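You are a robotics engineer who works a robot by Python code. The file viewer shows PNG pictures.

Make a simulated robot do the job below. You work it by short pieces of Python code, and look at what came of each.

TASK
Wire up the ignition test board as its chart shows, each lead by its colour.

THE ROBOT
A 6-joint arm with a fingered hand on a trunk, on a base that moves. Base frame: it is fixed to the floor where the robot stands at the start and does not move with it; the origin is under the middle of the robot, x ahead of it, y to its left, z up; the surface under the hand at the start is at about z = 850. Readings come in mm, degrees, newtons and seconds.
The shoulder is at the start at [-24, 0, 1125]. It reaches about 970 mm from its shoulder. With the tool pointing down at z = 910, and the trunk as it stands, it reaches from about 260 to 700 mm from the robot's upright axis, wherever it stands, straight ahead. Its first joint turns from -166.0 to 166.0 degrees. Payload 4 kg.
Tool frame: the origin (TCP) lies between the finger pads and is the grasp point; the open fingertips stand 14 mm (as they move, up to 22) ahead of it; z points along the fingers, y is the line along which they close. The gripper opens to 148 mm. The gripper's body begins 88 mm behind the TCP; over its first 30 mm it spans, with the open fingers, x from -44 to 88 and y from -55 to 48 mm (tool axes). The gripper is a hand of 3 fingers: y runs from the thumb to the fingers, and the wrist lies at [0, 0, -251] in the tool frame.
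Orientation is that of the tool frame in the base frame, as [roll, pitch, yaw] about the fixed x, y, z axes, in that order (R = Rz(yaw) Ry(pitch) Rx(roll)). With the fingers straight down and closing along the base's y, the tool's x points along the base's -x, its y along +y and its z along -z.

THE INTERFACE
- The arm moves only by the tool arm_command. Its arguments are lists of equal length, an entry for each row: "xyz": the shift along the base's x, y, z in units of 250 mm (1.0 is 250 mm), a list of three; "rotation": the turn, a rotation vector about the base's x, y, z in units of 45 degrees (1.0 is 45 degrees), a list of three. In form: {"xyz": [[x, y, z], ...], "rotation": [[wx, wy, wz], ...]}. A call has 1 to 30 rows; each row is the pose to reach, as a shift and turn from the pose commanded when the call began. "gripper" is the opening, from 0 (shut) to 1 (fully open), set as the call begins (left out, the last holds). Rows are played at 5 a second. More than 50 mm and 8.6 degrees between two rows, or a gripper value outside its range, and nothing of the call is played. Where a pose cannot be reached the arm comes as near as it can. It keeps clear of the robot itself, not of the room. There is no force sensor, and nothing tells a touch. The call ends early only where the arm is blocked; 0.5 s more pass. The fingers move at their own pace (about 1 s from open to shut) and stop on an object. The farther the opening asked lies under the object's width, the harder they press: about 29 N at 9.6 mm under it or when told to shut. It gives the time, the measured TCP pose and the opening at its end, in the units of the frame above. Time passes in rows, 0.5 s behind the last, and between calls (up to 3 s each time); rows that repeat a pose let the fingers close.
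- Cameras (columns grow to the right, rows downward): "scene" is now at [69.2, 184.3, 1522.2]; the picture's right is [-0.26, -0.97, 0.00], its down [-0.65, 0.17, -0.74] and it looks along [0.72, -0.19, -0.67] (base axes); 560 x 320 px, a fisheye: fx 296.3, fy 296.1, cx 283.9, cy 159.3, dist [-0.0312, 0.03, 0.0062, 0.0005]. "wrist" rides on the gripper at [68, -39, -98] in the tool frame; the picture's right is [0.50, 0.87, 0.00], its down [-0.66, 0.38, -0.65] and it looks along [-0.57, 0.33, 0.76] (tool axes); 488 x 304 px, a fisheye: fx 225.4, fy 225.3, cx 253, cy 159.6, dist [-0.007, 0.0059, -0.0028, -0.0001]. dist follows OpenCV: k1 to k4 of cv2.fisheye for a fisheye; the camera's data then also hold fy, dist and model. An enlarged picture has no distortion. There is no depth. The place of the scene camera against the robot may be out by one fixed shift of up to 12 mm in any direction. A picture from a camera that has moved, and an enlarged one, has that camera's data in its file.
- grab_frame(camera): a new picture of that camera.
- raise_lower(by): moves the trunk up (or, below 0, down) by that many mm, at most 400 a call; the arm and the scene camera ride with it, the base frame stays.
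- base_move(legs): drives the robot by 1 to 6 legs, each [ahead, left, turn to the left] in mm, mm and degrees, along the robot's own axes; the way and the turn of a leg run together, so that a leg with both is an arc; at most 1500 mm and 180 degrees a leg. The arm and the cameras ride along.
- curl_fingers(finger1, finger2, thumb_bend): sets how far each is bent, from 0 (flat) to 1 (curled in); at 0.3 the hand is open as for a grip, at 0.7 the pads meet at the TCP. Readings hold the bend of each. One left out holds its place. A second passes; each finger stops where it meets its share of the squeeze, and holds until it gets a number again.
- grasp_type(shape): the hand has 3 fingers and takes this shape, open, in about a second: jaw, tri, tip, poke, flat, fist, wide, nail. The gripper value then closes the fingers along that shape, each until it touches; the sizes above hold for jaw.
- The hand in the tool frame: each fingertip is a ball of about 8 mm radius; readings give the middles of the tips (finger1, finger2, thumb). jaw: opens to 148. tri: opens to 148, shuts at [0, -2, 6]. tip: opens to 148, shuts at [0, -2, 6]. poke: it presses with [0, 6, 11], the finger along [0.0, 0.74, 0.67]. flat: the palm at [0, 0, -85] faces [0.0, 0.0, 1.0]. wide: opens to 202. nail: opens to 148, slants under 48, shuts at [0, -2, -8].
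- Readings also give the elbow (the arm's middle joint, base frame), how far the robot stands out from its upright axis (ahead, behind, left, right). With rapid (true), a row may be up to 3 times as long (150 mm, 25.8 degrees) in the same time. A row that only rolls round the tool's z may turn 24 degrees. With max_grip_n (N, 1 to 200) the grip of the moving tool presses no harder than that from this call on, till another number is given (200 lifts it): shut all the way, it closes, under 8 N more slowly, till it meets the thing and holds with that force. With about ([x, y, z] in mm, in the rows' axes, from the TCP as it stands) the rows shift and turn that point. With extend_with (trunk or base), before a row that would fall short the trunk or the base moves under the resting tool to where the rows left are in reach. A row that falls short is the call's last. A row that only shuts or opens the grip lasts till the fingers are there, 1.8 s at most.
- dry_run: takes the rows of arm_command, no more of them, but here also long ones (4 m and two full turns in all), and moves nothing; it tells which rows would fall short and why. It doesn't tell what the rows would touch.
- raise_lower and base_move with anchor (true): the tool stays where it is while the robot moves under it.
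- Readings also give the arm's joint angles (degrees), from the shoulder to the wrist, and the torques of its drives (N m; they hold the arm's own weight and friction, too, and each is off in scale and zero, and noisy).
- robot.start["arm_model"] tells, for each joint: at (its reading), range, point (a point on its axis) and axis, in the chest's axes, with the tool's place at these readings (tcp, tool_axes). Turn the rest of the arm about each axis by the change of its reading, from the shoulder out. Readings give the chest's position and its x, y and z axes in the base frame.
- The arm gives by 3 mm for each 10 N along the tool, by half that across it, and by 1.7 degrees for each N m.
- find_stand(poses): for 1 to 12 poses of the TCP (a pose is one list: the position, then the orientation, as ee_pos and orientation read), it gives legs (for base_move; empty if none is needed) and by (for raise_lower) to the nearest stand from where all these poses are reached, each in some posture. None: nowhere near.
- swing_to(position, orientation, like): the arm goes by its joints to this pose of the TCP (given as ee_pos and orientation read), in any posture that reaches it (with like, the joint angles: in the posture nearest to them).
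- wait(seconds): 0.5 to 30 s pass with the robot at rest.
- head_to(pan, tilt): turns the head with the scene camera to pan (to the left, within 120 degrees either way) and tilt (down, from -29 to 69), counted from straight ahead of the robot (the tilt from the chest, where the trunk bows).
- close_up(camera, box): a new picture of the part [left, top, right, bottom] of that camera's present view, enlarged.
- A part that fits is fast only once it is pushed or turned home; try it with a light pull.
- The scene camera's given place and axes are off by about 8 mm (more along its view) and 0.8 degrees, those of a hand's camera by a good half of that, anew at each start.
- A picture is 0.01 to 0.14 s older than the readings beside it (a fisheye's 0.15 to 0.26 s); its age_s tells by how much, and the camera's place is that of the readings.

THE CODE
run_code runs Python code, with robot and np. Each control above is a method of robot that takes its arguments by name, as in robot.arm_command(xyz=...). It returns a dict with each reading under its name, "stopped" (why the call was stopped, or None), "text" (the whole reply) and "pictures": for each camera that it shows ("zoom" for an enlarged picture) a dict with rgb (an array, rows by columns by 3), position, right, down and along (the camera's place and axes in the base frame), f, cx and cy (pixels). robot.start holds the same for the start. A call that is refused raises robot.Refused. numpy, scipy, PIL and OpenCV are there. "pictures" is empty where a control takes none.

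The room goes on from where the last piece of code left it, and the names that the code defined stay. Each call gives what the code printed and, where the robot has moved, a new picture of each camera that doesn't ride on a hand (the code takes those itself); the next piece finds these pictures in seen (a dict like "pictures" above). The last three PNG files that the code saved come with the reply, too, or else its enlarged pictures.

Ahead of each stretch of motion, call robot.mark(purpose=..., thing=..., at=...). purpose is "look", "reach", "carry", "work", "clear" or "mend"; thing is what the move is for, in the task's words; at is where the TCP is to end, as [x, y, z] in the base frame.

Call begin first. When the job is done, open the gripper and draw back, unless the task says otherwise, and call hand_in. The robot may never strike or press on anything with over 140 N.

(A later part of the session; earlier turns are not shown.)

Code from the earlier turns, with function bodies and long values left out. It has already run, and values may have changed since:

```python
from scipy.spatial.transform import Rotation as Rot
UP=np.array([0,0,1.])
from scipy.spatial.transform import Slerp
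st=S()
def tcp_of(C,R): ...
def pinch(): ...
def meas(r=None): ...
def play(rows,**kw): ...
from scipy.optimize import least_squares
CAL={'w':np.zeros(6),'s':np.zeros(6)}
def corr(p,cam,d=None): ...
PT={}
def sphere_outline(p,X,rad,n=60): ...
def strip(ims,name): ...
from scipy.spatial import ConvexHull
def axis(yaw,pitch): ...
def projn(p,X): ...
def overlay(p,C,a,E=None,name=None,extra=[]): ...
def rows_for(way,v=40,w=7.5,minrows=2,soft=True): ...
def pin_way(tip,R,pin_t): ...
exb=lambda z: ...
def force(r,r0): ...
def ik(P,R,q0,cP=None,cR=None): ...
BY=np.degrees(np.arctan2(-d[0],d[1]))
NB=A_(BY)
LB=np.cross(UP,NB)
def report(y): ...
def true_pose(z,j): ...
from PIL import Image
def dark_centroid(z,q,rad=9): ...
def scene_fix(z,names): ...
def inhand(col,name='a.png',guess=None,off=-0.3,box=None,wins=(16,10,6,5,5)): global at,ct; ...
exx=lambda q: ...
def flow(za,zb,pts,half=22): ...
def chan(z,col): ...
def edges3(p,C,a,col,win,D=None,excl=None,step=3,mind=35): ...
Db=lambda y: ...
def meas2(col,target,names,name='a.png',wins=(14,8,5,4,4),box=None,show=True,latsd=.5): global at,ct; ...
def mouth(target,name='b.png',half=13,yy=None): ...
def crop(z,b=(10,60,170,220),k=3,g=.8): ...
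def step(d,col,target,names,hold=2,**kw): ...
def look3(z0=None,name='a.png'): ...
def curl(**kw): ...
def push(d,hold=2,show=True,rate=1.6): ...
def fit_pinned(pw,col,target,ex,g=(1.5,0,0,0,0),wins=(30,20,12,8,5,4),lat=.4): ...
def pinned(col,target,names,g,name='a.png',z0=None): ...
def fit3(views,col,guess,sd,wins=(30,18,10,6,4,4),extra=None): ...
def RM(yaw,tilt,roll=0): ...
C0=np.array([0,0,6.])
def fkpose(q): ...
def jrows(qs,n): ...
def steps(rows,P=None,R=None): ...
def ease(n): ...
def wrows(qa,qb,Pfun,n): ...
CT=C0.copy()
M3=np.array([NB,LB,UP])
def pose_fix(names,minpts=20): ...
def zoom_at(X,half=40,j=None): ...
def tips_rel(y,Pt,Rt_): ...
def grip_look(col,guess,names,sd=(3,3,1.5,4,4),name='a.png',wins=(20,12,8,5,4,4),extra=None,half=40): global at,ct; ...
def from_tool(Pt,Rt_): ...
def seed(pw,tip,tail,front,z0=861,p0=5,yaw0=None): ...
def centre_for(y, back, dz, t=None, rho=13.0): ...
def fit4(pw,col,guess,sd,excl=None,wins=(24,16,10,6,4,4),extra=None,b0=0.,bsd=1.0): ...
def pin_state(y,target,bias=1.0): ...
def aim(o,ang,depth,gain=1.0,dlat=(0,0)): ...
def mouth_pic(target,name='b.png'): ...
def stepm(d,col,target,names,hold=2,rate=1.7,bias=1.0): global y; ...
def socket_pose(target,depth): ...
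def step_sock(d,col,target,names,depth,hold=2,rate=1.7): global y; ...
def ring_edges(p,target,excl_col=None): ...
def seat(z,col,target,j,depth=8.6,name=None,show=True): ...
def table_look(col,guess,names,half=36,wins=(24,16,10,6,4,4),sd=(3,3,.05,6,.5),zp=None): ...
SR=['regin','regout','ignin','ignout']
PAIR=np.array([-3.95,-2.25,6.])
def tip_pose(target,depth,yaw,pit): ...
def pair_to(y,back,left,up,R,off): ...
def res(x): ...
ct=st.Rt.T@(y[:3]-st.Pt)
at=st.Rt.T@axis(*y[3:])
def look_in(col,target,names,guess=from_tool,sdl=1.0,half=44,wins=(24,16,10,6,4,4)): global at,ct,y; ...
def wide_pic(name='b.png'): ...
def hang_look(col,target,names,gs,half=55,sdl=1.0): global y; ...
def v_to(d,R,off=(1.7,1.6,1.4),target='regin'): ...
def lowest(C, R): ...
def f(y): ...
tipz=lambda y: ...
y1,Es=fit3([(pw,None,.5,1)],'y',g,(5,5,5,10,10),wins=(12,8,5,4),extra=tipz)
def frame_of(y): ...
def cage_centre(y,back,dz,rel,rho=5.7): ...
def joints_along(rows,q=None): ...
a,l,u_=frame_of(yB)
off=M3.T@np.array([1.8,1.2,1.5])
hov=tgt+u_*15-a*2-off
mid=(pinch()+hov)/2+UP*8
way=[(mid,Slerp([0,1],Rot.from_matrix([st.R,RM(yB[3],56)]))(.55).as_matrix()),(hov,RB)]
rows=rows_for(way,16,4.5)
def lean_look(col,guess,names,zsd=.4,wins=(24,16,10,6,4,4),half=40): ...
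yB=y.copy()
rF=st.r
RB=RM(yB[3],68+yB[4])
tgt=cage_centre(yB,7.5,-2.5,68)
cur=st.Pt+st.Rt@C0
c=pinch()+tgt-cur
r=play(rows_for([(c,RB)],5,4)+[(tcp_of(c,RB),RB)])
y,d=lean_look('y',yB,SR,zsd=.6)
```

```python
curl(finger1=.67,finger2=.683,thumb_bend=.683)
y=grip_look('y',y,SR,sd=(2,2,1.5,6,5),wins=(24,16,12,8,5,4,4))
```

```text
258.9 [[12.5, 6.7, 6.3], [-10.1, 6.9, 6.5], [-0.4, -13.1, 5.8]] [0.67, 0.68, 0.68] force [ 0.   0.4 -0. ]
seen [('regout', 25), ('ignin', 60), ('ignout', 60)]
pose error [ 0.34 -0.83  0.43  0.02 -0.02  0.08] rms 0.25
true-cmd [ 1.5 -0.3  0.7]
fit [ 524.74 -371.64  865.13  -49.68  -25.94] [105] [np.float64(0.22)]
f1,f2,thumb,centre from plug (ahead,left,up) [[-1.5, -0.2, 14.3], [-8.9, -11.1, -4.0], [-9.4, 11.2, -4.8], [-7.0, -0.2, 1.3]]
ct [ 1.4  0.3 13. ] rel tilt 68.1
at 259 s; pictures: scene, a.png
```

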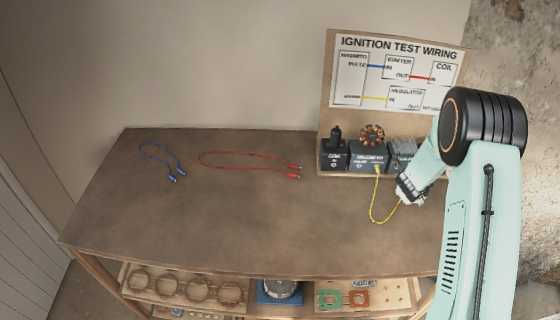

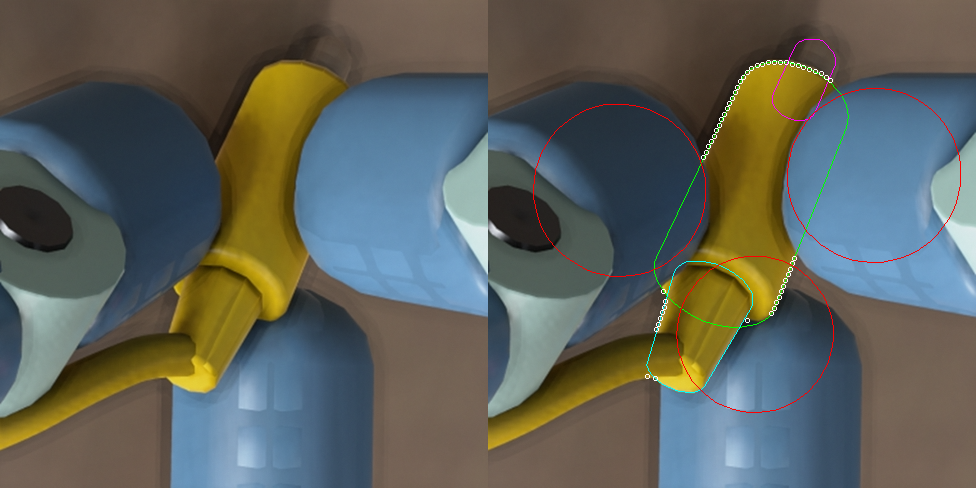

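```python
def carry_way(y,target,depth=-5.,bias=.5,dyaw=0,dpitch=0):
    # final hand pose that puts the pin 'depth' from the mouth, on the socket's axis
    a=axis(*y[3:5]); tip=y[:3]+21.6*a; d=tip-st.pw['position']; tip=tip+bias*d/np.linalg.norm(d)
    dR=np.c_[frame_of(np.r_[0,0,0,BY+dyaw,dpitch])]@np.c_[frame_of(y)].T
    R=dR@st.R; pin_t=st.Rt.T@(tip-st.Pt)
    return pin_way(PT[target]+NB*depth-M3.T@np.array([1.7,1.3,1.7]),R,pin_t)
w=carry_way(y,'regin'); print(M3@(w[0]-PT['regin']),np.degrees(np.arccos(-w[1][2,2])),lowest(*w))
sl=Slerp([0,1],Rot.from_matrix([st.R,w[1]])); c0=pinch()
way=[(c0+UP*13+(w[0]-c0)*[.08,.08,0],sl(.15).as_matrix()),(w[0]-NB*14-LB*5+UP*1,sl(.88).as_matrix()),w]
rows=rows_for(way,12,4.5); print(len(rows)); print(np.array(joints_along(rows))[:,4:7].T); print([min(lowest(P+R@CT,R)) for P,R in rows])
robot.mark(purpose='carry',thing='yellow lead plug to REGULATOR IN',at=list(map(float,tcp_of(*w))))
r=play(rows+[rows[-1]]); rF=st.r
y=grip_look('y',from_tool,SR,sd=(3,3,3,6,6),wins=(30,20,12,8,5,4,4)); o,ang=pin_state(y,'regin',.5); mouth_pic('regin')
```

```text
[-35.7  -1.1  -0.1] 68.10162117984144 [29.7, 46.5, 16.9, 82.4]
13
[[ 44.  31.  19.  11.   4.  -2.  -6. -11. -15. -17. -19. -19. -19.]
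 [-19. -21. -24. -29. -33. -37. -42. -46. -50. -52. -53. -53. -53.]
 [ 38.  48.  57.  62.  66.  68.  70.  70.  71.  71.  71.  71.  71.]]
[16.2, 21.8, 22.7, 23.2, 23.3, 23.0, 22.3, 21.2, 19.7, 18.2, 17.2, 16.9, 16.9]
t 261.7 rows 14 pinch cmd [ 581.6 -343.7  894.1] meas-cmd [-0.4 -1.4  0.8] rot err [ 0.3 -0.1 -0.1] tips [[12.5, 6.7, 6.3], [-9.5, 5.8, 4.9], [-0.4, -13.1, 5.8]] [0.67, 0.68, 0.67]
seen [('regin', 25), ('ignin', 41)]
pose error [ 1.69 -0.34 -0.93  0.03  0.03  0.  ] rms 0.24
true-cmd [1.8 0.7 2.2]
fit [ 590.65 -345.67  894.91  -18.48    2.39] [118] [np.float64(0.38)]
f1,f2,thumb,centre from plug (ahead,left,up) [[-1.2, -0.2, 14.5], [-10.7, -9.9, -2.9], [-10.2, 11.0, -4.2], [-7.3, -0.3, 1.7]]
ct [ 1.4  0.4 13.4] rel tilt 65.8
pin tip (in,left,up) [-4.51 -1.03  1.33] axis (left,up) [-1.36  2.39]
at 262 s; pictures: scene, a.png, b.png
```

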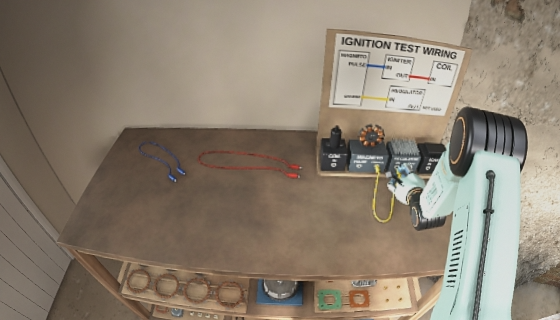

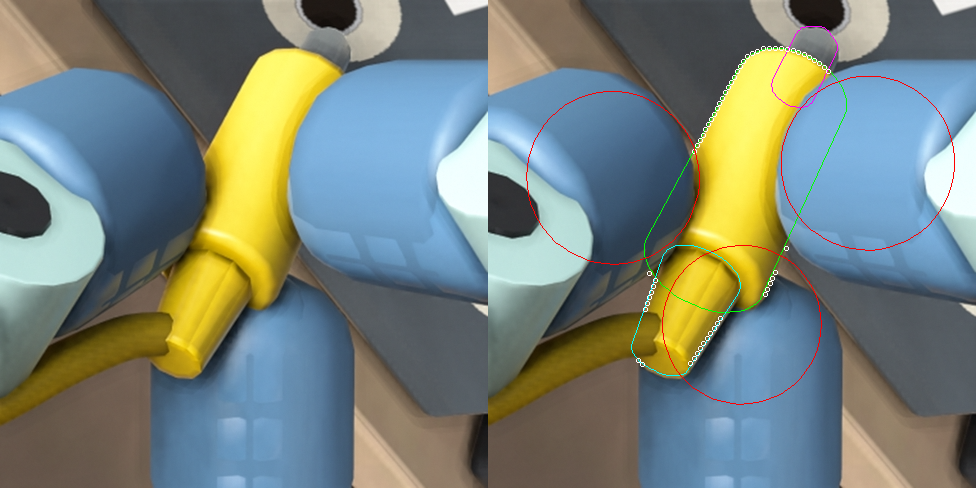

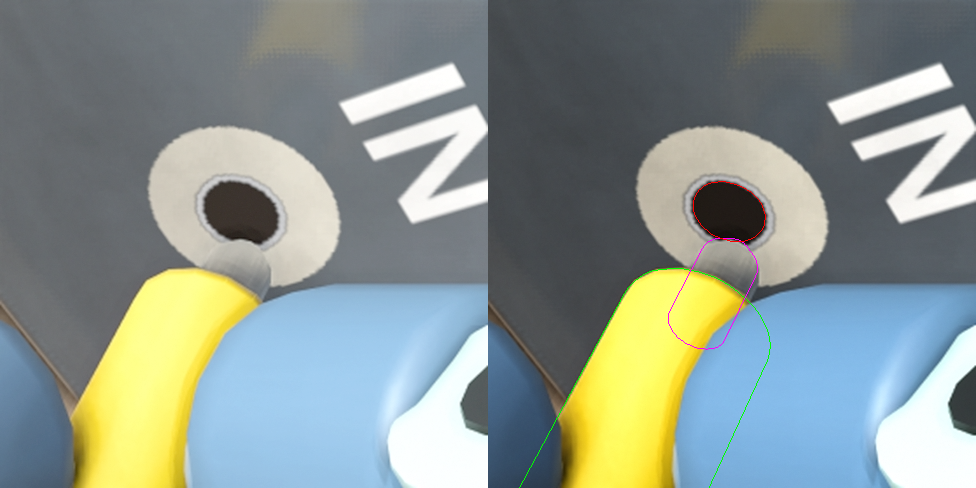

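```python
w1=aim(o,ang,-2.2,.8); w=aim(o,ang,.3,.8)
robot.mark(purpose='work',thing='yellow lead plug into REGULATOR IN',at=list(map(float,tcp_of(*w)+NB*9)))
r=play(rows_for([w1,w],2.5,3)+[(tcp_of(*w),w[1])]); print(force(r,rF))
y=grip_look('y',from_tool,SR,sd=(2,2,2,4,4),wins=(16,10,6,4,4)); o,ang=pin_state(y,'regin',.5); mouth_pic('regin')
```

```text
t 262.6 rows 4 pinch cmd [ 586.3 -344.7  893.7] meas-cmd [ 0.3 -0.9 -0.9] rot err [ 0.2 -0.2  0.1] tips [[12.5, 6.7, 6.3], [-9.5, 5.8, 4.9], [-0.4, -13.1, 5.8]] [0.67, 0.68, 0.67]
[ 0.5  0.4 -0.1]
seen [('regout', 16), ('ignin', 45)]
pose error [ 3.2  -0.91 -0.5   0.05  0.12 -0.05] rms 0.16
true-cmd [ 3.  -0.5  0.6]
fit [ 595.64 -347.21  893.83  -20.47   -2.63] [120] [np.float64(0.54)]
f1,f2,thumb,centre from plug (ahead,left,up) [[-1.2, -0.8, 13.4], [-9.1, -11.0, -4.5], [-9.8, 9.9, -5.9], [-6.6, -1.2, 0.2]]
ct [ 2.3  0.3 12.3] rel tilt 68.7
pin tip (in,left,up) [ 0.67 -1.78 -1.65] axis (left,up) [-3.35 -2.63]
at 263 s; pictures: scene, a.png, b.png
```

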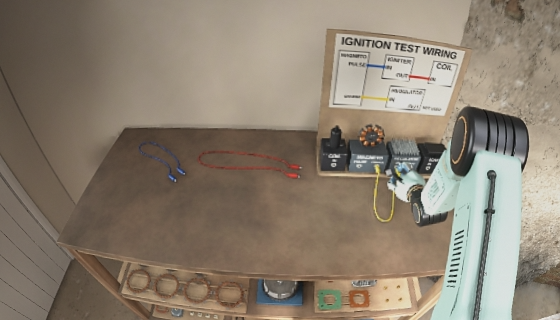

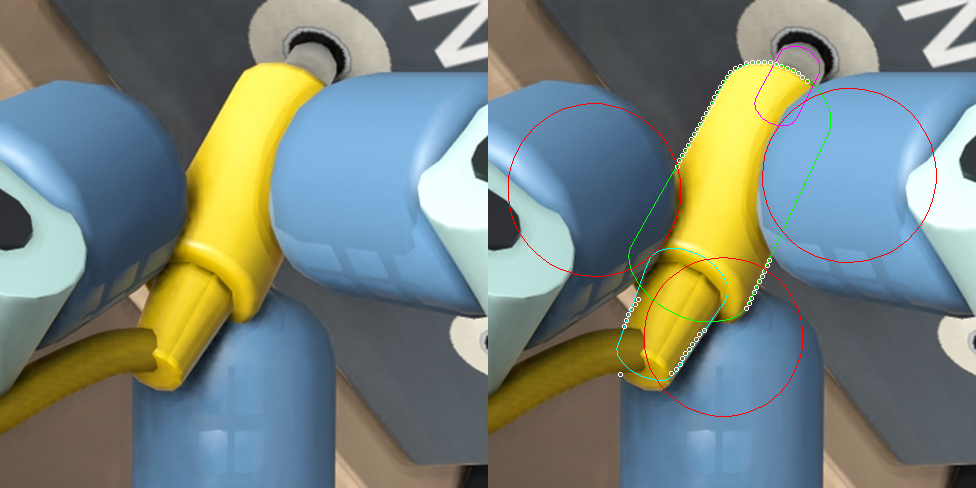

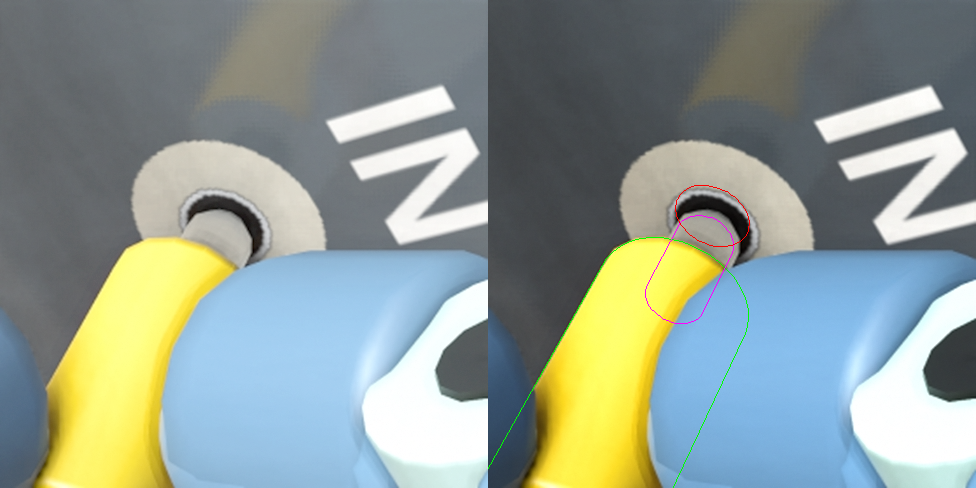

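```python
def ring_align(z,target,j):
    p=corr(z,'w',CAL['w']+j); th=np.radians(np.arange(0,360,3)); X=PT[target]+.38*NB; n=0
    for it in range(4):
        E=ring_edges(p,target); n=len(E)
        if n<8: break
        q=projn(p,[X+8.09*(np.cos(t)*LB+np.sin(t)*UP) for t in th]); eq=ConvexHull(q).equations
        d=least_squares(lambda d:np.r_[((E-d)@eq[:,:2].T+eq[:,2]).max(1),d*.02],[0,0],loss='soft_l1',f_scale=.4).x
        p=dict(p); p['cx']+=d[0]; p['cy']+=d[1]
    return p,n
J0=np.array([1.5,-1.5,-.3,.06,.03,.02])
def pin_look(col,target,guess=None,inhole=False,half=46,wins=(20,12,8,5,4,4),excl=True):
    global y,ct,at
    z=zoom_at(PT[target]-NB*19,half); p0=corr(z,'w',CAL['w']+J0); p,n=ring_align(z,target,J0); Pt,Rt_=true_pose(z,J0)
    # turn the picture shift into a shift of the camera, so that plug and hand stay together
    dist=(PT[target]-p0['position'])@p0['along']; sh=-(np.array(p0['right'])*(p['cx']-p0['cx'])+np.array(p0['down'])*(p['cy']-p0['cy']))*dist/p0['f']
    p=dict(p0); p['position']=np.array(p0['position'])+sh; Pt=Pt+sh; st.Pt,st.Rt,st.z,st.pw=Pt,Rt_,z,p
    g=from_tool(Pt,Rt_) if guess is None else guess
    ex=(lambda y:(M3@(y[:3]+21.6*axis(*y[3:])-PT[target]))[1:]/.3) if inhole else None
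    yy,E=fit4(p,col,g,(2,2,2,5,5),exb(z) if (col!='b' and excl) else None,wins=wins,extra=ex,bsd=.4)
    print('ring pts',n,'true-cmd',M3@(Pt-st.P))
    if yy is None: Image.fromarray(z['rgb']).save('a.png'); return None,None
    y=yy; tips_rel(y,Pt,Rt_); ct=Rt_.T@(y[:3]-Pt); at=Rt_.T@axis(*y[3:]); th=np.linspace(0,2*np.pi,60)
    circ=lambda r:projn(p,[PT[target]+.38*NB+r*(np.cos(t)*LB+np.sin(t)*UP) for t in th])
    strip([Image.fromarray(z['rgb']),overlay(p,y[:3],axis(*y[3:]),np.vstack(list(E.values())),None,extra=[(circ(8.09),'red'),(circ(3.05),'red')])],'a.png')
    return pin_state(y,target,0)
def push(d,col,target,rate=1.7,hold=2,**k):
    P=st.P+M3.T@np.array(d,float); n=max(1,int(np.ceil(np.linalg.norm(d)/rate)))
    r=play([(st.P+(P-st.P)*(i+1)/n,st.R) for i in range(n)]+[(P,st.R)]*hold)
    print('force',force(r,rF),'lag',M3@(meas()[0]-pinch()))
    return pin_look(col,target,inhole=True,**k)
o,ang=pin_look('y','regin')
if abs(o[1])<1.6 and abs(o[2])<1.6:
    o,ang=push((4.5,-o[1]*.6,-o[2]*.6),'y','regin')
```

```text
fit [ 596.34 -346.82  893.79  -19.29   -1.23   -0.19] sd [0.69 0.92 0.85 1.31 1.64 0.54] 99 0.4
ring pts 51 true-cmd [ 3.8 -0.   0.6]
f1,f2,thumb,centre from plug (ahead,left,up) [[-0.6, -0.8, 13.3], [-9.2, -10.9, -4.3], [-9.4, 10.1, -5.7], [-6.3, -1.1, 0.4]]
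pin tip (in,left,up) [ 0.91 -0.54 -0.88] axis (left,up) [-2.17 -1.23]
t 263.7 rows 5 pinch cmd [ 590.7 -345.7  894.3] meas-cmd [-0.8 -1.  -0.4] rot err [ 0.3 -0.1  0.2] tips [[12.5, 6.7, 6.3], [-9.5, 5.8, 4.9], [-0.4, -13.1, 5.8]] [0.67, 0.69, 0.67]
force [ 5.  -0.4  0. ] lag [-0.5 -1.2 -0.4]
fit [ 597.89 -346.79  894.24  -18.78    0.07    0.03] sd [0.36 0.53 0.5  0.89 1.03 0.32] 97 0.45
ring pts 45 true-cmd [0.8 0.6 1.3]
f1,f2,thumb,centre from plug (ahead,left,up) [[-0.4, -0.4, 14.1], [-9.4, -10.3, -3.3], [-9.5, 10.6, -4.7], [-6.4, -0.6, 1.3]]
pin tip (in,left,up) [2.4  0.14 0.05] axis (left,up) [-1.66  0.07]
at 264 s; pictures: scene, a.png
```

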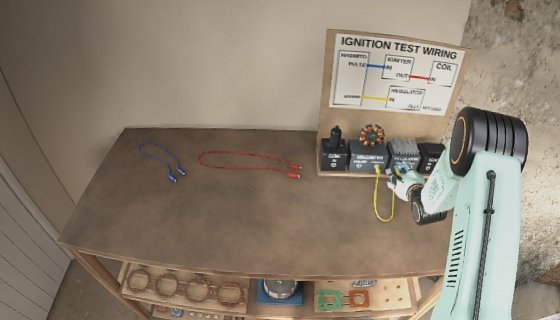

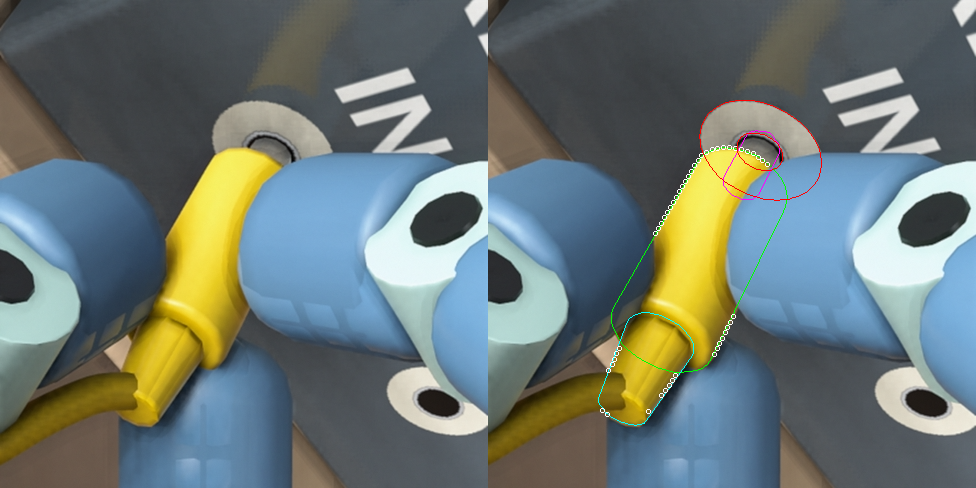

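```python
o,ang=push((4,-.3,0),'y','regin')
```

```text
t 265.2 rows 5 pinch cmd [ 594.5 -347.2  894.3] meas-cmd [ 0.3 -0.1 -1.1] rot err [ 0.2 -0.2  0.3] tips [[12.5, 6.7, 6.3], [-13.0, 6.8, 7.7], [0.5, -9.0, 6.0]] [0.66, 0.65, 0.69]
force [ 5.4 -2.2 -0.9] lag [ 0.3  0.  -1.1]
fit [ 599.2  -348.74  896.14  -15.05   -5.21    0.08] sd [0.3  0.46 0.42 0.69 0.73 0.33] 102 0.42
ring pts 39 true-cmd [2.8 0.8 1.3]
f1,f2,thumb,centre from plug (ahead,left,up) [[2.7, 0.9, 12.6], [-3.5, -11.1, -9.0], [-2.9, 9.2, -4.4], [-2.1, 1.0, -0.7]]
pin tip (in,left,up) [ 4.13  0.07 -0.04] axis (left,up) [ 2.07 -5.21]
at 265 s; pictures: scene, a.png
```

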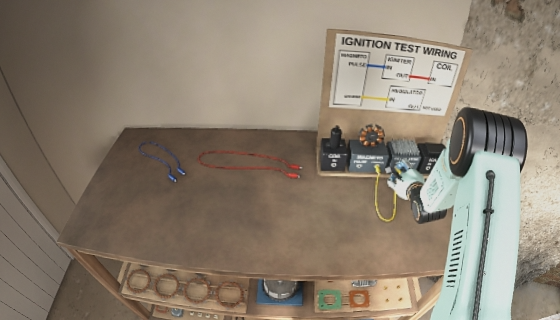

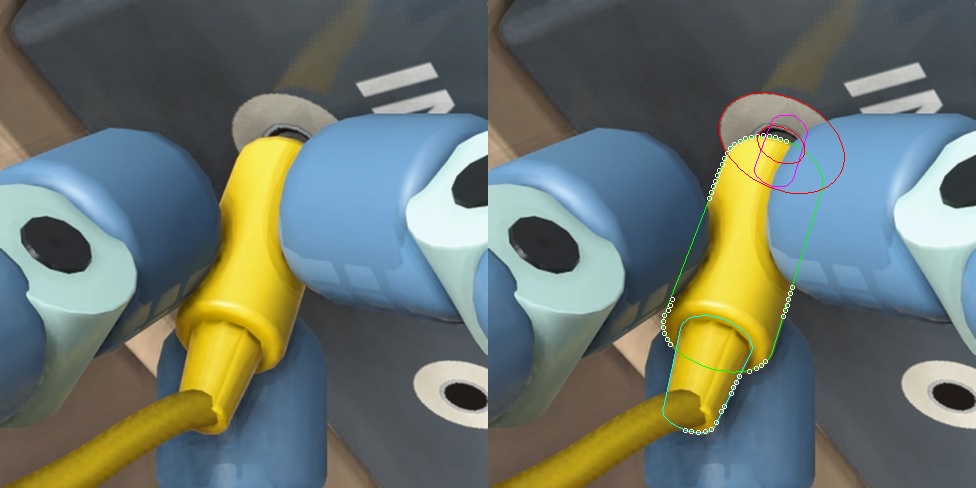

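```python
curl(finger1=.65,finger2=.648,thumb_bend=.648)
R=RM(BY+1,69); yg=tip_pose('regin',4,1.5,1.5); c=pair_to(yg,22,0,0,R,(2.3,.8,1.3)); print(M3@(c-pinch()))
r=play(rows_for([(c,R)],7,4)+[(tcp_of(c,R),R)]); rF=st.r
o,ang=pin_look('y','regin',guess=yg,inhole=True,wins=(28,20,12,8,5,4,4),half=50)
def pair_rel(y):
    a,l,u=frame_of(y); d=(st.Pt+st.Rt@PAIR-y[:3])@np.c_[a,l,u]; print('closed pair would be',d); return d
d=pair_rel(y)
```

```text
266.3 [[14.9, 8.8, 5.2], [-16.1, 9.2, 7.5], [-0.2, -18.9, 6.5]] [0.65, 0.64, 0.64] force [-0.3 -0.   0.2]
[-17.9  -1.2   1.9]
t 267.8 rows 7 pinch cmd [ 577.  -343.   896.1] meas-cmd [-0.5 -3.   1.4] rot err [ 0.3 -0.2 -0.3] tips [[14.9, 8.8, 5.2], [-16.0, 8.6, 5.8], [-0.2, -18.9, 6.5]] [0.65, 0.64, 0.64]
fit [ 598.96 -348.51  896.06  -15.3    -5.11    0.02] sd [0.41 0.46 0.4  0.51 0.53 0.27] 132 0.2
ring pts 61 true-cmd [3.  1.2 2. ]
f1,f2,thumb,centre from plug (ahead,left,up) [[-15.7, 0.2, 17.2], [-22.6, -14.8, -8.9], [-21.5, 16.9, -9.0], [-19.6, 0.6, 0.3]]
pin tip (in,left,up) [ 3.84  0.12 -0.08] axis (left,up) [ 1.82 -5.11]
closed pair would be [-20.9   0.6  -4.1]
at 268 s; pictures: scene, a.png
```

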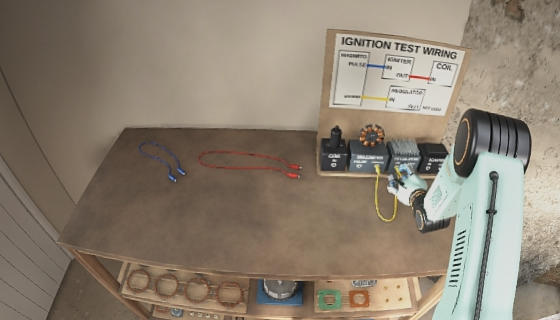

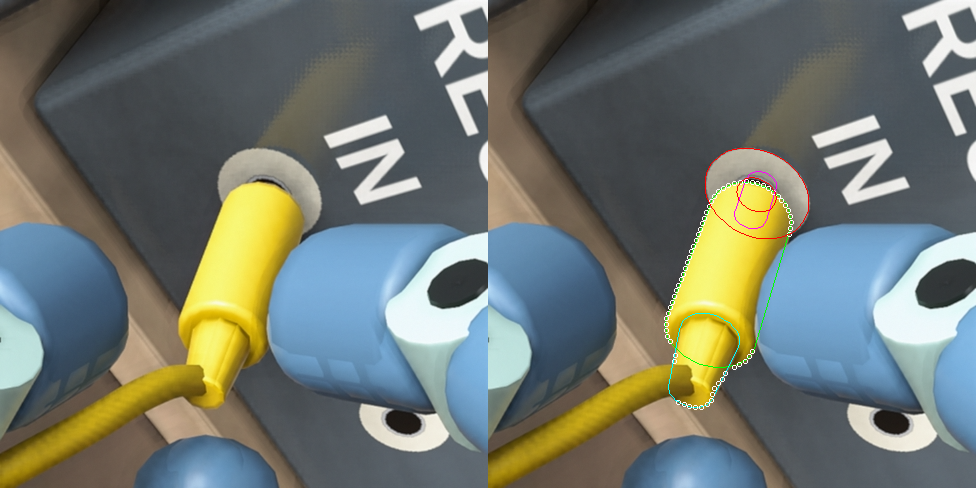

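```python
a,l,u_=frame_of(y); c=pinch()+a*(-21-d[0])+l*(-.3-d[1])+u_*(.6-d[2])
r=play(rows_for([(c,st.R)],4,4))
curl(finger2=.694,thumb_bend=.694); rF=st.r
o,ang=pin_look('y','regin',guess=y,inhole=True,half=50)
```

```text
t 268.5 rows 3 pinch cmd [ 577.1 -343.9  900.8] meas-cmd [0.1 0.6 0.1] rot err [ 0.3 -0.2 -0.3] tips [[14.9, 8.8, 5.2], [-16.0, 8.6, 5.8], [-0.2, -18.9, 6.5]] [0.65, 0.64, 0.64]
269.7 [[14.9, 8.8, 5.2], [-8.6, 4.8, 6.5], [0.3, -12.1, 7.3]] [0.65, 0.69, 0.69] force [2.1 0.3 1.5]
fit [ 598.35 -348.94  897.02  -13.68   -7.48    0.37] sd [0.38 0.46 0.41 0.73 0.71 0.32] 130 0.23
ring pts 61 true-cmd [1.2 0.7 1.5]
f1,f2,thumb,centre from plug (ahead,left,up) [[-17.9, -0.1, 19.6], [-22.2, -7.9, -2.6], [-20.8, 11.1, -3.3], [-21.2, 0.4, 2.5]]
pin tip (in,left,up) [ 3.26  0.14 -0.01] axis (left,up) [ 3.44 -7.48]
at 270 s; pictures: scene, a.png
```

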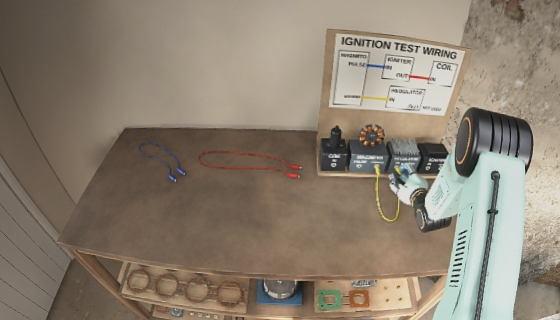

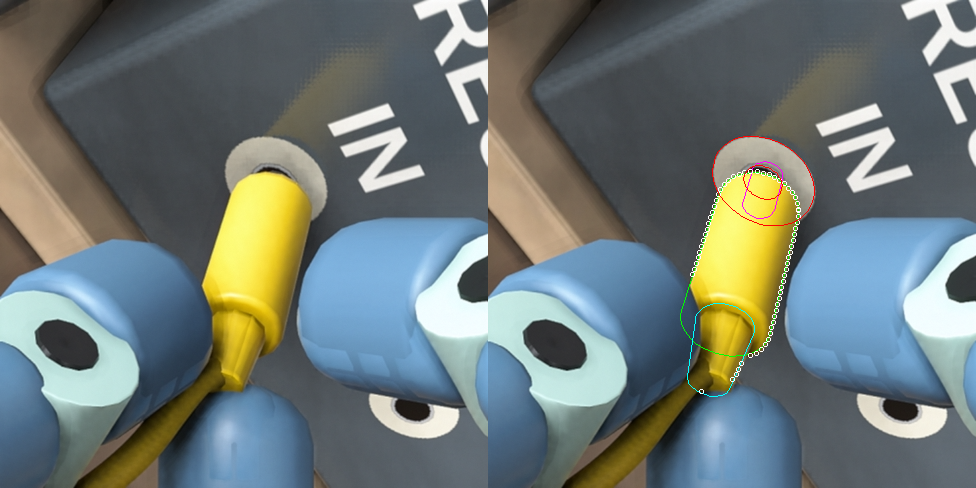

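```python
curl(finger2=.655,thumb_bend=.655)
PAIR=np.array([-4.8,-2.8,6.])
o,ang=pin_look('y','regin',guess=y,inhole=True,half=50); d=pair_rel(y)
```

```text
270.7 [[14.9, 8.8, 5.2], [-16.7, 9.2, 6.2], [-0.4, -17.5, 5.7]] [0.65, 0.64, 0.65] force [-2.3 -0.5 -1.5]
fit [ 598.57 -348.7   896.5   -14.62   -6.13   -0.04] sd [0.34 0.38 0.33 0.43 0.48 0.23] 170 0.34
ring pts 61 true-cmd [3.3 0.5 1.1]
f1,f2,thumb,centre from plug (ahead,left,up) [[-15.5, -0.9, 20.3], [-21.9, -16.7, -6.3], [-21.4, 14.6, -5.2], [-19.1, -0.5, 3.4]]
pin tip (in,left,up) [ 3.47  0.08 -0.02] axis (left,up) [ 2.5  -6.13]
closed pair would be [-20.6  -0.4  -2. ]
at 271 s; pictures: scene, a.png
```

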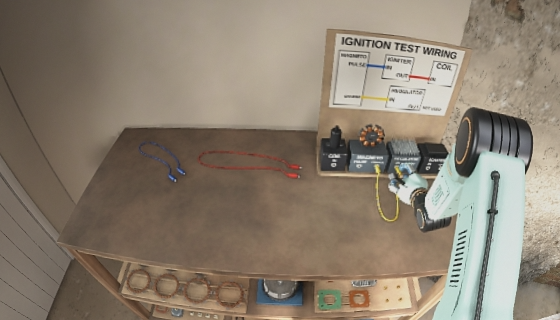

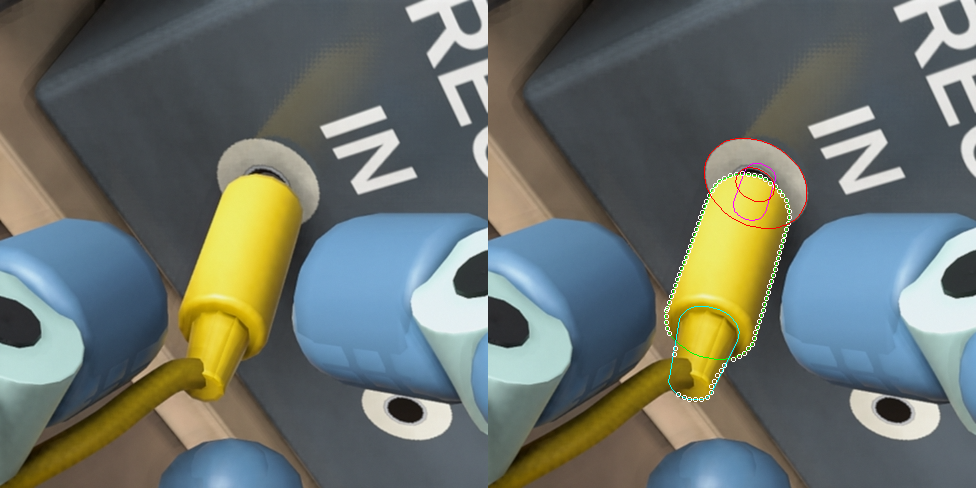

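```python
a,l,u_=frame_of(y); c=pinch()+a*(-17-d[0])+l*(-.3-d[1])+u_*(1.2-d[2])
r=play(rows_for([(c,st.R)],4,4))
curl(finger1=.675,finger2=.688,thumb_bend=.688); rF=st.r
o,ang=pin_look('y','regin',guess=y,inhole=True,half=50)
```

```text
t 271.4 rows 3 pinch cmd [ 580.8 -344.9  903.6] meas-cmd [-1.3 -1.  -0.1] rot err [ 0.3 -0.2 -0.3] tips [[14.9, 8.8, 5.2], [-14.9, 9.9, 6.2], [-0.4, -17.5, 5.7]] [0.65, 0.65, 0.65]
272.7 [[11.4, 7.8, 6.1], [-8.8, 6.2, 4.8], [-0.5, -13.2, 6.4]] [0.67, 0.69, 0.68] force [-3.4  0.1  0.8]
fit [ 598.48 -348.82  896.58  -14.08   -6.32    0.26] sd [0.37 0.45 0.41 0.76 0.68 0.37] 97 0.27
ring pts 61 true-cmd [2.4 0.6 1.6]
f1,f2,thumb,centre from plug (ahead,left,up) [[-13.0, -1.3, 20.1], [-19.2, -9.6, 2.7], [-17.6, 11.3, 0.1], [-16.6, 0.0, 6.8]]
pin tip (in,left,up) [ 3.41  0.14 -0.01] axis (left,up) [ 3.04 -6.32]
at 273 s; pictures: scene, a.png
```

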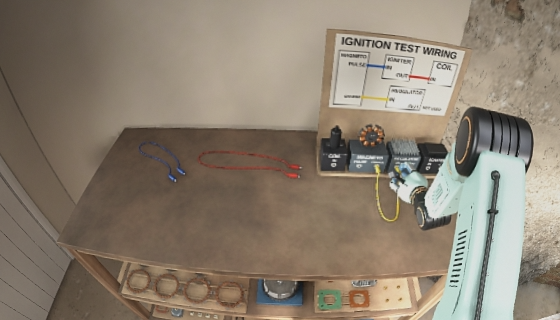

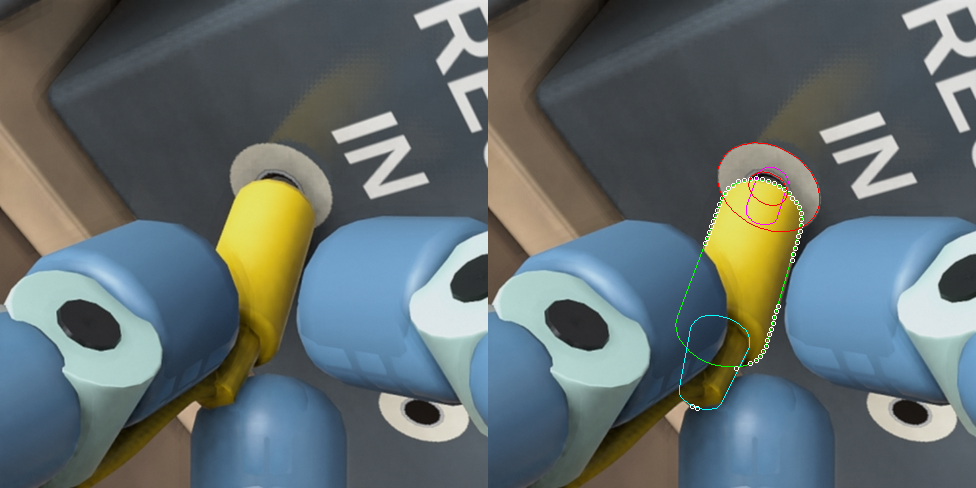

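```python
P0=st.P.copy(); ds=[(1.6,0,-.3),(3.2,.1,-.9),(4.6,.4,-1.8),(6,.7,-2.7),(6,.7,-2.7),(6,.7,-2.7)]
r=play([(P0+M3.T@np.array(d),st.R) for d in ds]); print('force',force(r,rF))
o,ang=pin_look('y','regin',guess=tip_pose('regin',4.2,2,-3),inhole=True,half=50,wins=(24,16,10,6,4,4))
```

```text
t 274.2 rows 6 pinch cmd [ 586.8 -345.9  900.9] meas-cmd [-2.1  0.7  0.5] rot err [ 0.2 -0.  -0.3] tips [[11.4, 7.8, 6.1], [-10.9, 6.5, 7.6], [-0.1, -10.7, 5.3]] [0.67, 0.67, 0.68]
force [ 4.5  0.4 -1.2]
fit [ 598.47 -348.73  894.8   -14.39   -1.69    0.01] sd [0.43 0.56 0.5  1.   0.92 0.35] 69 0.27
ring pts 50 true-cmd [1.4 0.7 1.3]
f1,f2,thumb,centre from plug (ahead,left,up) [[-6.2, -0.9, 20.0], [-11.7, -10.6, 0.6], [-13.0, 9.7, 2.2], [-10.8, 0.4, 7.0]]
pin tip (in,left,up) [ 3.5   0.11 -0.05] axis (left,up) [ 2.73 -1.69]
at 274 s; pictures: scene, a.png
```

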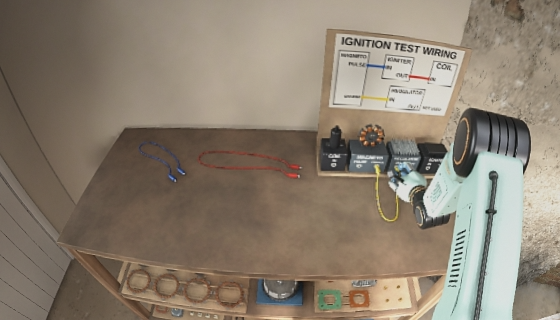

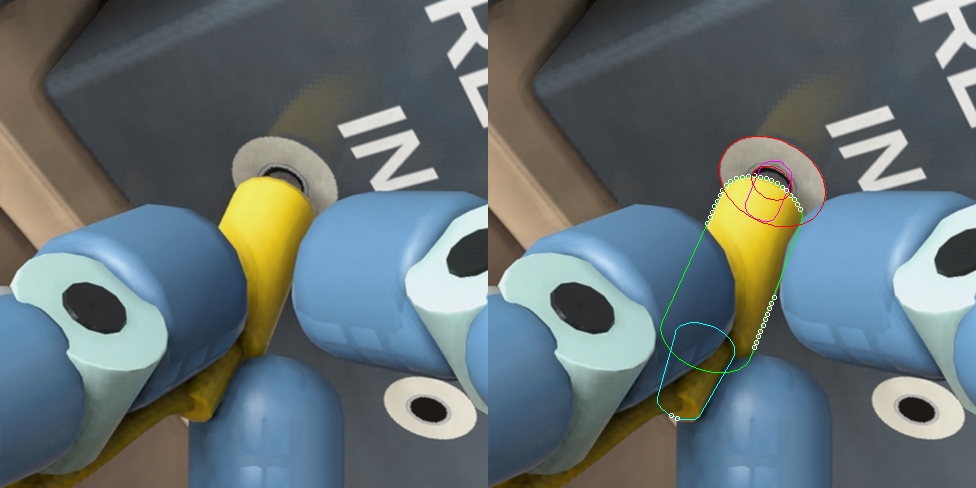

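```python
c=pinch()-NB*6.3-UP*.6
r=play(rows_for([(c,st.R)],4,4))
curl(finger2=.70,thumb_bend=.70); rF=st.r
o,ang=pin_look('y','regin',guess=y,inhole=True,half=50)
```

```text
t 275.2 rows 3 pinch cmd [ 580.7 -344.1  900.3] meas-cmd [-0.4 -1.6  1. ] rot err [ 0.4 -0.3 -0.2] tips [[11.4, 7.8, 6.1], [-10.4, 6.6, 5.4], [0.0, -11.7, 6.4]] [0.67, 0.68, 0.68]
276.5 [[11.4, 7.8, 6.1], [-7.6, 4.0, 6.5], [-0.1, -6.0, 4.4]] [0.67, 0.7, 0.69] force [ 3.7  1.1 -1.2]
fit [ 598.01 -347.75  894.    -16.56    0.44    0.09] sd [0.6  0.91 0.91 1.99 2.43 0.36] 75 0.23
ring pts 62 true-cmd [1.5 0.  1.8]
f1,f2,thumb,centre from plug (ahead,left,up) [[-10.9, -2.5, 21.0], [-17.1, -8.6, 3.8], [-18.6, 3.8, 6.0], [-16.0, -1.4, 8.3]]
pin tip (in,left,up) [ 2.8   0.09 -0.05] axis (left,up) [0.56 0.44]
at 277 s; pictures: scene, a.png
```

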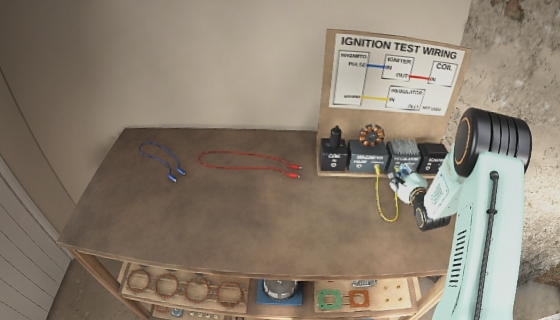

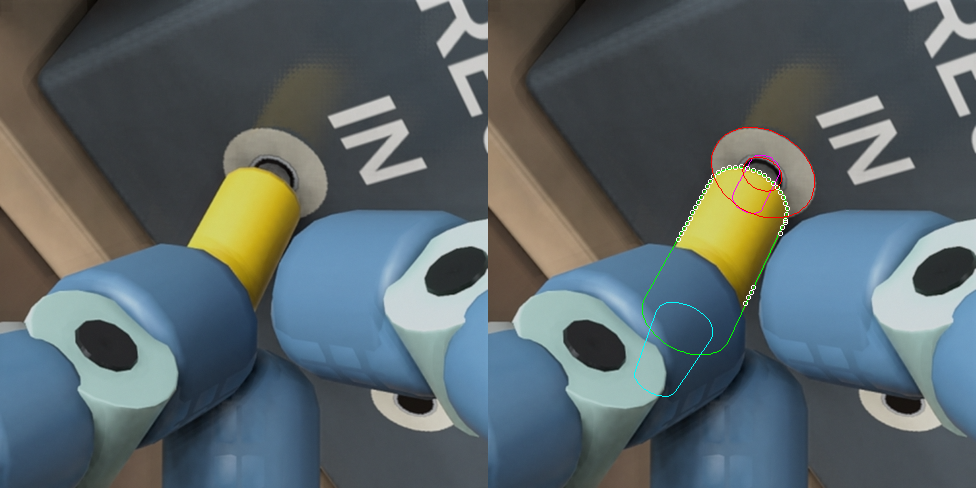

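```python
curl(finger2=.655,thumb_bend=.655)
PAIR=np.array([-3.7,-2.1,6.])
o,ang=pin_look('y','regin',guess=y,inhole=True,half=50); d=pair_rel(y)
```

```text
277.6 [[11.4, 7.8, 6.1], [-14.7, 8.5, 5.8], [0.2, -16.6, 5.6]] [0.67, 0.65, 0.65] force [-3.7 -1.7 -0.1]
fit [ 598.62 -347.64  892.61  -17.46    4.88    0.41] sd [0.51 0.59 0.55 0.7  0.86 0.38] 137 0.56
ring pts 56 true-cmd [1.9 1.2 2.1]
f1,f2,thumb,centre from plug (ahead,left,up) [[-9.3, -1.8, 23.5], [-18.9, -15.5, 3.5], [-19.6, 13.6, 4.1], [-15.3, -0.8, 11.1]]
pin tip (in,left,up) [3.27 0.04 0.23] axis (left,up) [-0.34  4.88]
closed pair would be [-17.2  -0.8   7.3]
at 278 s; pictures: scene, a.png
```

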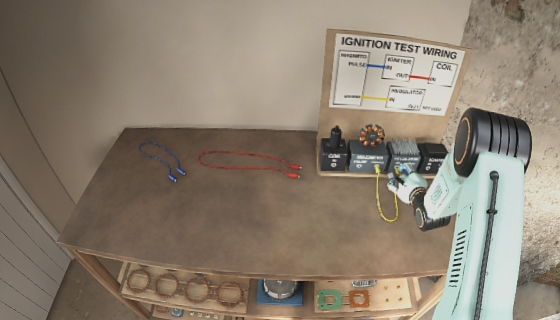

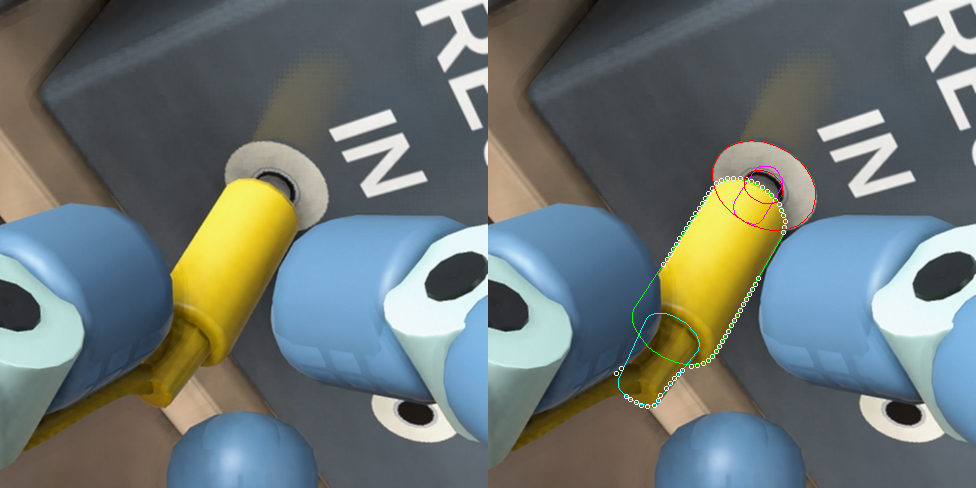

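```python
a,l,u_=frame_of(y); c=pinch()+a*(-15.5-d[0])+l*(-.2-d[1])+u_*(-.7-d[2])
r=play(rows_for([(c,st.R)],4,4)+[(tcp_of(c,st.R),st.R)]); rF=st.r
o,ang=pin_look('y','regin',guess=y,inhole=True,half=50); d=pair_rel(y)
if abs(d[2]+.5)<1.3 and abs(d[1])<1.3 and -17<d[0]<-14:
    curl(finger2=.70,thumb_bend=.70)
    o,ang=pin_look('y','regin',guess=y,inhole=True,half=50)
```

```text
t 279.0 rows 7 pinch cmd [ 583.2 -344.2  892.4] meas-cmd [ 0.6 -1.8 -0.3] rot err [ 0.3 -0.2 -0.2] tips [[11.4, 7.8, 6.1], [-14.7, 8.5, 5.8], [0.2, -16.6, 5.6]] [0.67, 0.65, 0.65]
fit [ 599.42 -348.58  891.71  -15.43    6.69   -0.18] sd [0.48 0.59 0.52 0.86 1.05 0.36] 130 0.27
ring pts 52 true-cmd [1.9 1.7 2. ]
f1,f2,thumb,centre from plug (ahead,left,up) [[-8.0, 0.4, 16.6], [-18.7, -13.0, -3.0], [-18.3, 16.1, -2.5], [-14.4, 1.6, 4.4]]
pin tip (in,left,up) [4.23 0.14 0.01] axis (left,up) [1.69 6.69]
closed pair would be [-16.4   1.6   0.7]
at 279 s; pictures: scene, a.png
```

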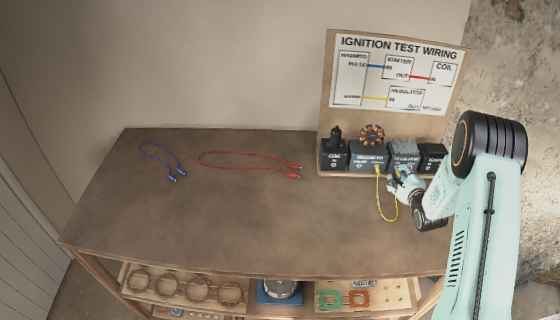

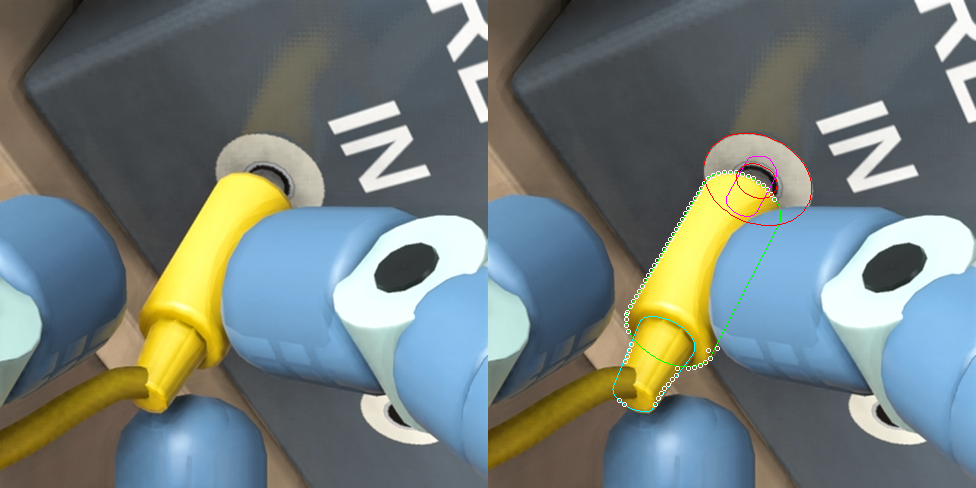

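```python
a,l,u_=frame_of(y); c=pinch()+a*.7-l*1.1-u_*.7
r=play([(tcp_of(c,st.R),st.R)]); rF=st.r
curl(finger2=.70,thumb_bend=.70)
o,ang=pin_look('y','regin',guess=y,inhole=True,half=50)
```

```text
t 279.6 rows 1 pinch cmd [ 583.7 -345.5  891.8] meas-cmd [ 0.  -1.6  0.6] rot err [ 0.3 -0.2 -0.2] tips [[11.4, 7.8, 6.1], [-14.7, 8.5, 5.8], [0.2, -16.6, 5.6]] [0.67, 0.65, 0.65]
280.9 [[11.4, 7.8, 6.1], [-7.9, 5.5, 7.3], [0.8, -8.0, 5.9]] [0.67, 0.69, 0.69] force [ 1.9  0.7 -0.2]
fit [ 598.91 -350.16  893.46  -11.23    1.78   -0.06] sd [0.66 0.79 0.72 1.37 1.53 0.37] 74 0.28
ring pts 59 true-cmd [1.1 0.4 1.4]
f1,f2,thumb,centre from plug (ahead,left,up) [[-9.5, 0.4, 12.9], [-15.9, -6.7, -4.1], [-15.5, 9.4, -2.7], [-14.8, 2.0, 0.3]]
pin tip (in,left,up) [ 4.24  0.06 -0.09] axis (left,up) [5.89 1.78]
at 281 s; pictures: scene, a.png
```

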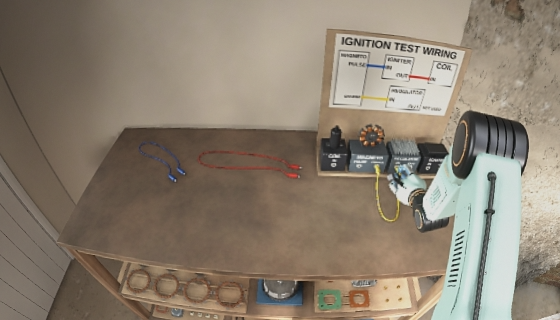

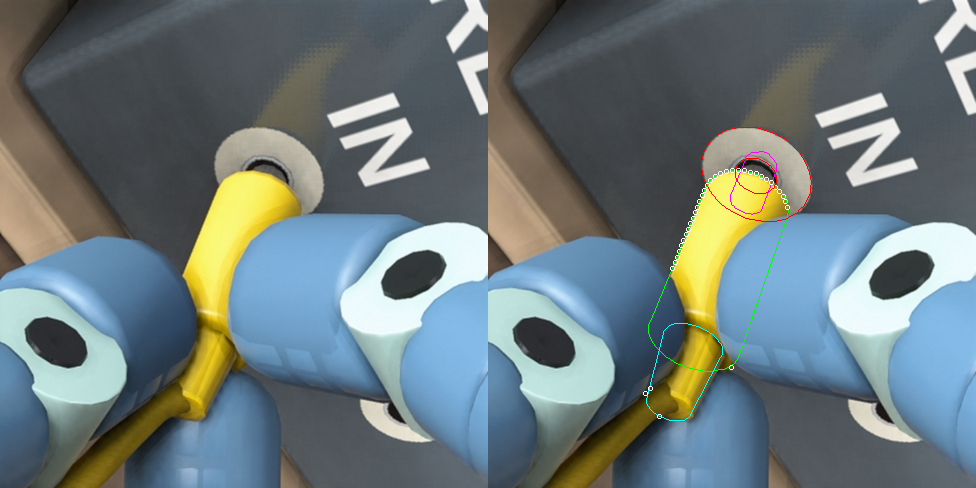

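```python
o,ang=push((4.5,.4,.3),'y','regin',half=50)
```

```text
t 282.3 rows 5 pinch cmd [ 588.1 -346.4  892.1] meas-cmd [-2.5  0.8  0. ] rot err [-0.   0.2  0.2] tips [[12.2, 7.2, 8.0], [-9.8, 5.4, 6.9], [-0.3, -9.5, 7.0]] [0.66, 0.68, 0.7]
force [10.9  0.2 -0.4] lag [-2.6  0.   0. ]
fit [ 600.17 -349.5   894.08  -13.81    0.05   -0.04] sd [0.52 0.65 0.56 1.06 1.03 0.33] 75 0.17
ring pts 51 true-cmd [-1.4  1.3  2.1]
f1,f2,thumb,centre from plug (ahead,left,up) [[-6.8, 1.2, 12.7], [-15.4, -8.0, -5.5], [-14.4, 9.6, -4.9], [-13.8, 1.5, 0.2]]
pin tip (in,left,up) [ 5.35  0.1  -0.12] axis (left,up) [3.31 0.05]
at 282 s; pictures: scene, a.png
```

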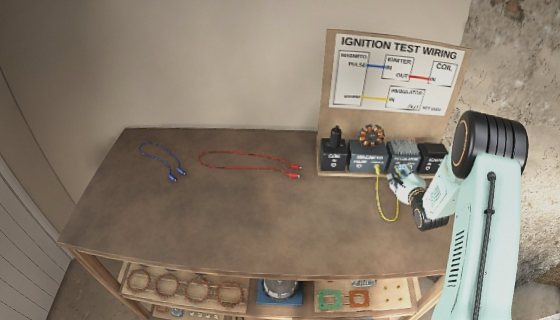

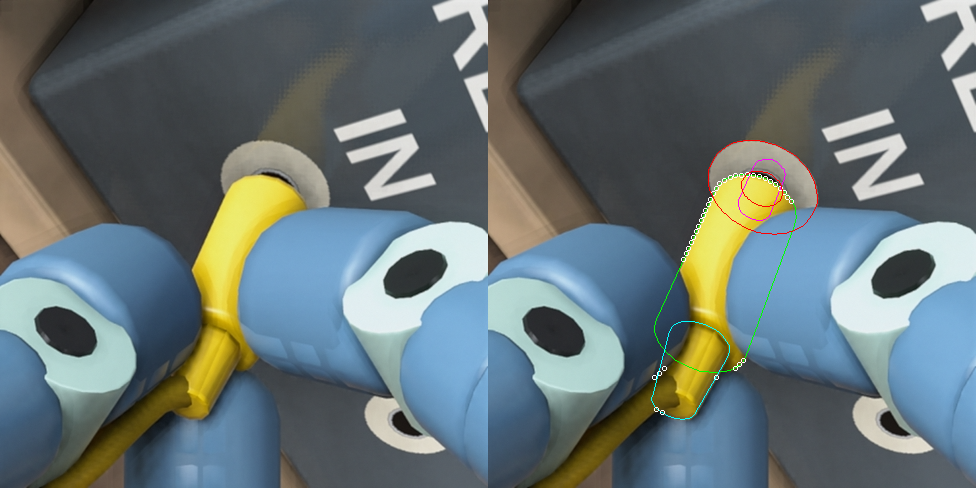

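```python
o,ang=push((4,0,0),'y','regin',half=50)
```

```text
t 283.4 rows 5 pinch cmd [ 591.9 -347.6  892.1] meas-cmd [-4.3  1.6  0.1] rot err [0.1 0.3 0.1] tips [[13.1, 6.4, 6.4], [-8.3, 6.8, 7.4], [0.3, -7.4, 5.2]] [0.67, 0.69, 0.7]
force [9.9 0.2 0.7] lag [-4.6  0.3  0.1]
fit [ 602.96 -350.85  894.19  -12.45   -0.62   -0.03] sd [0.7  0.82 0.73 1.11 1.16 0.38] 72 0.29
ring pts 48 true-cmd [-2.1  0.5  1.5]
f1,f2,thumb,centre from plug (ahead,left,up) [[-8.0, 2.2, 12.7], [-14.2, -8.5, -4.8], [-15.1, 8.2, -3.7], [-13.6, 1.5, -0.7]]
pin tip (in,left,up) [ 8.37  0.14 -0.26] axis (left,up) [ 4.67 -0.62]
at 283 s; pictures: scene, a.png
```

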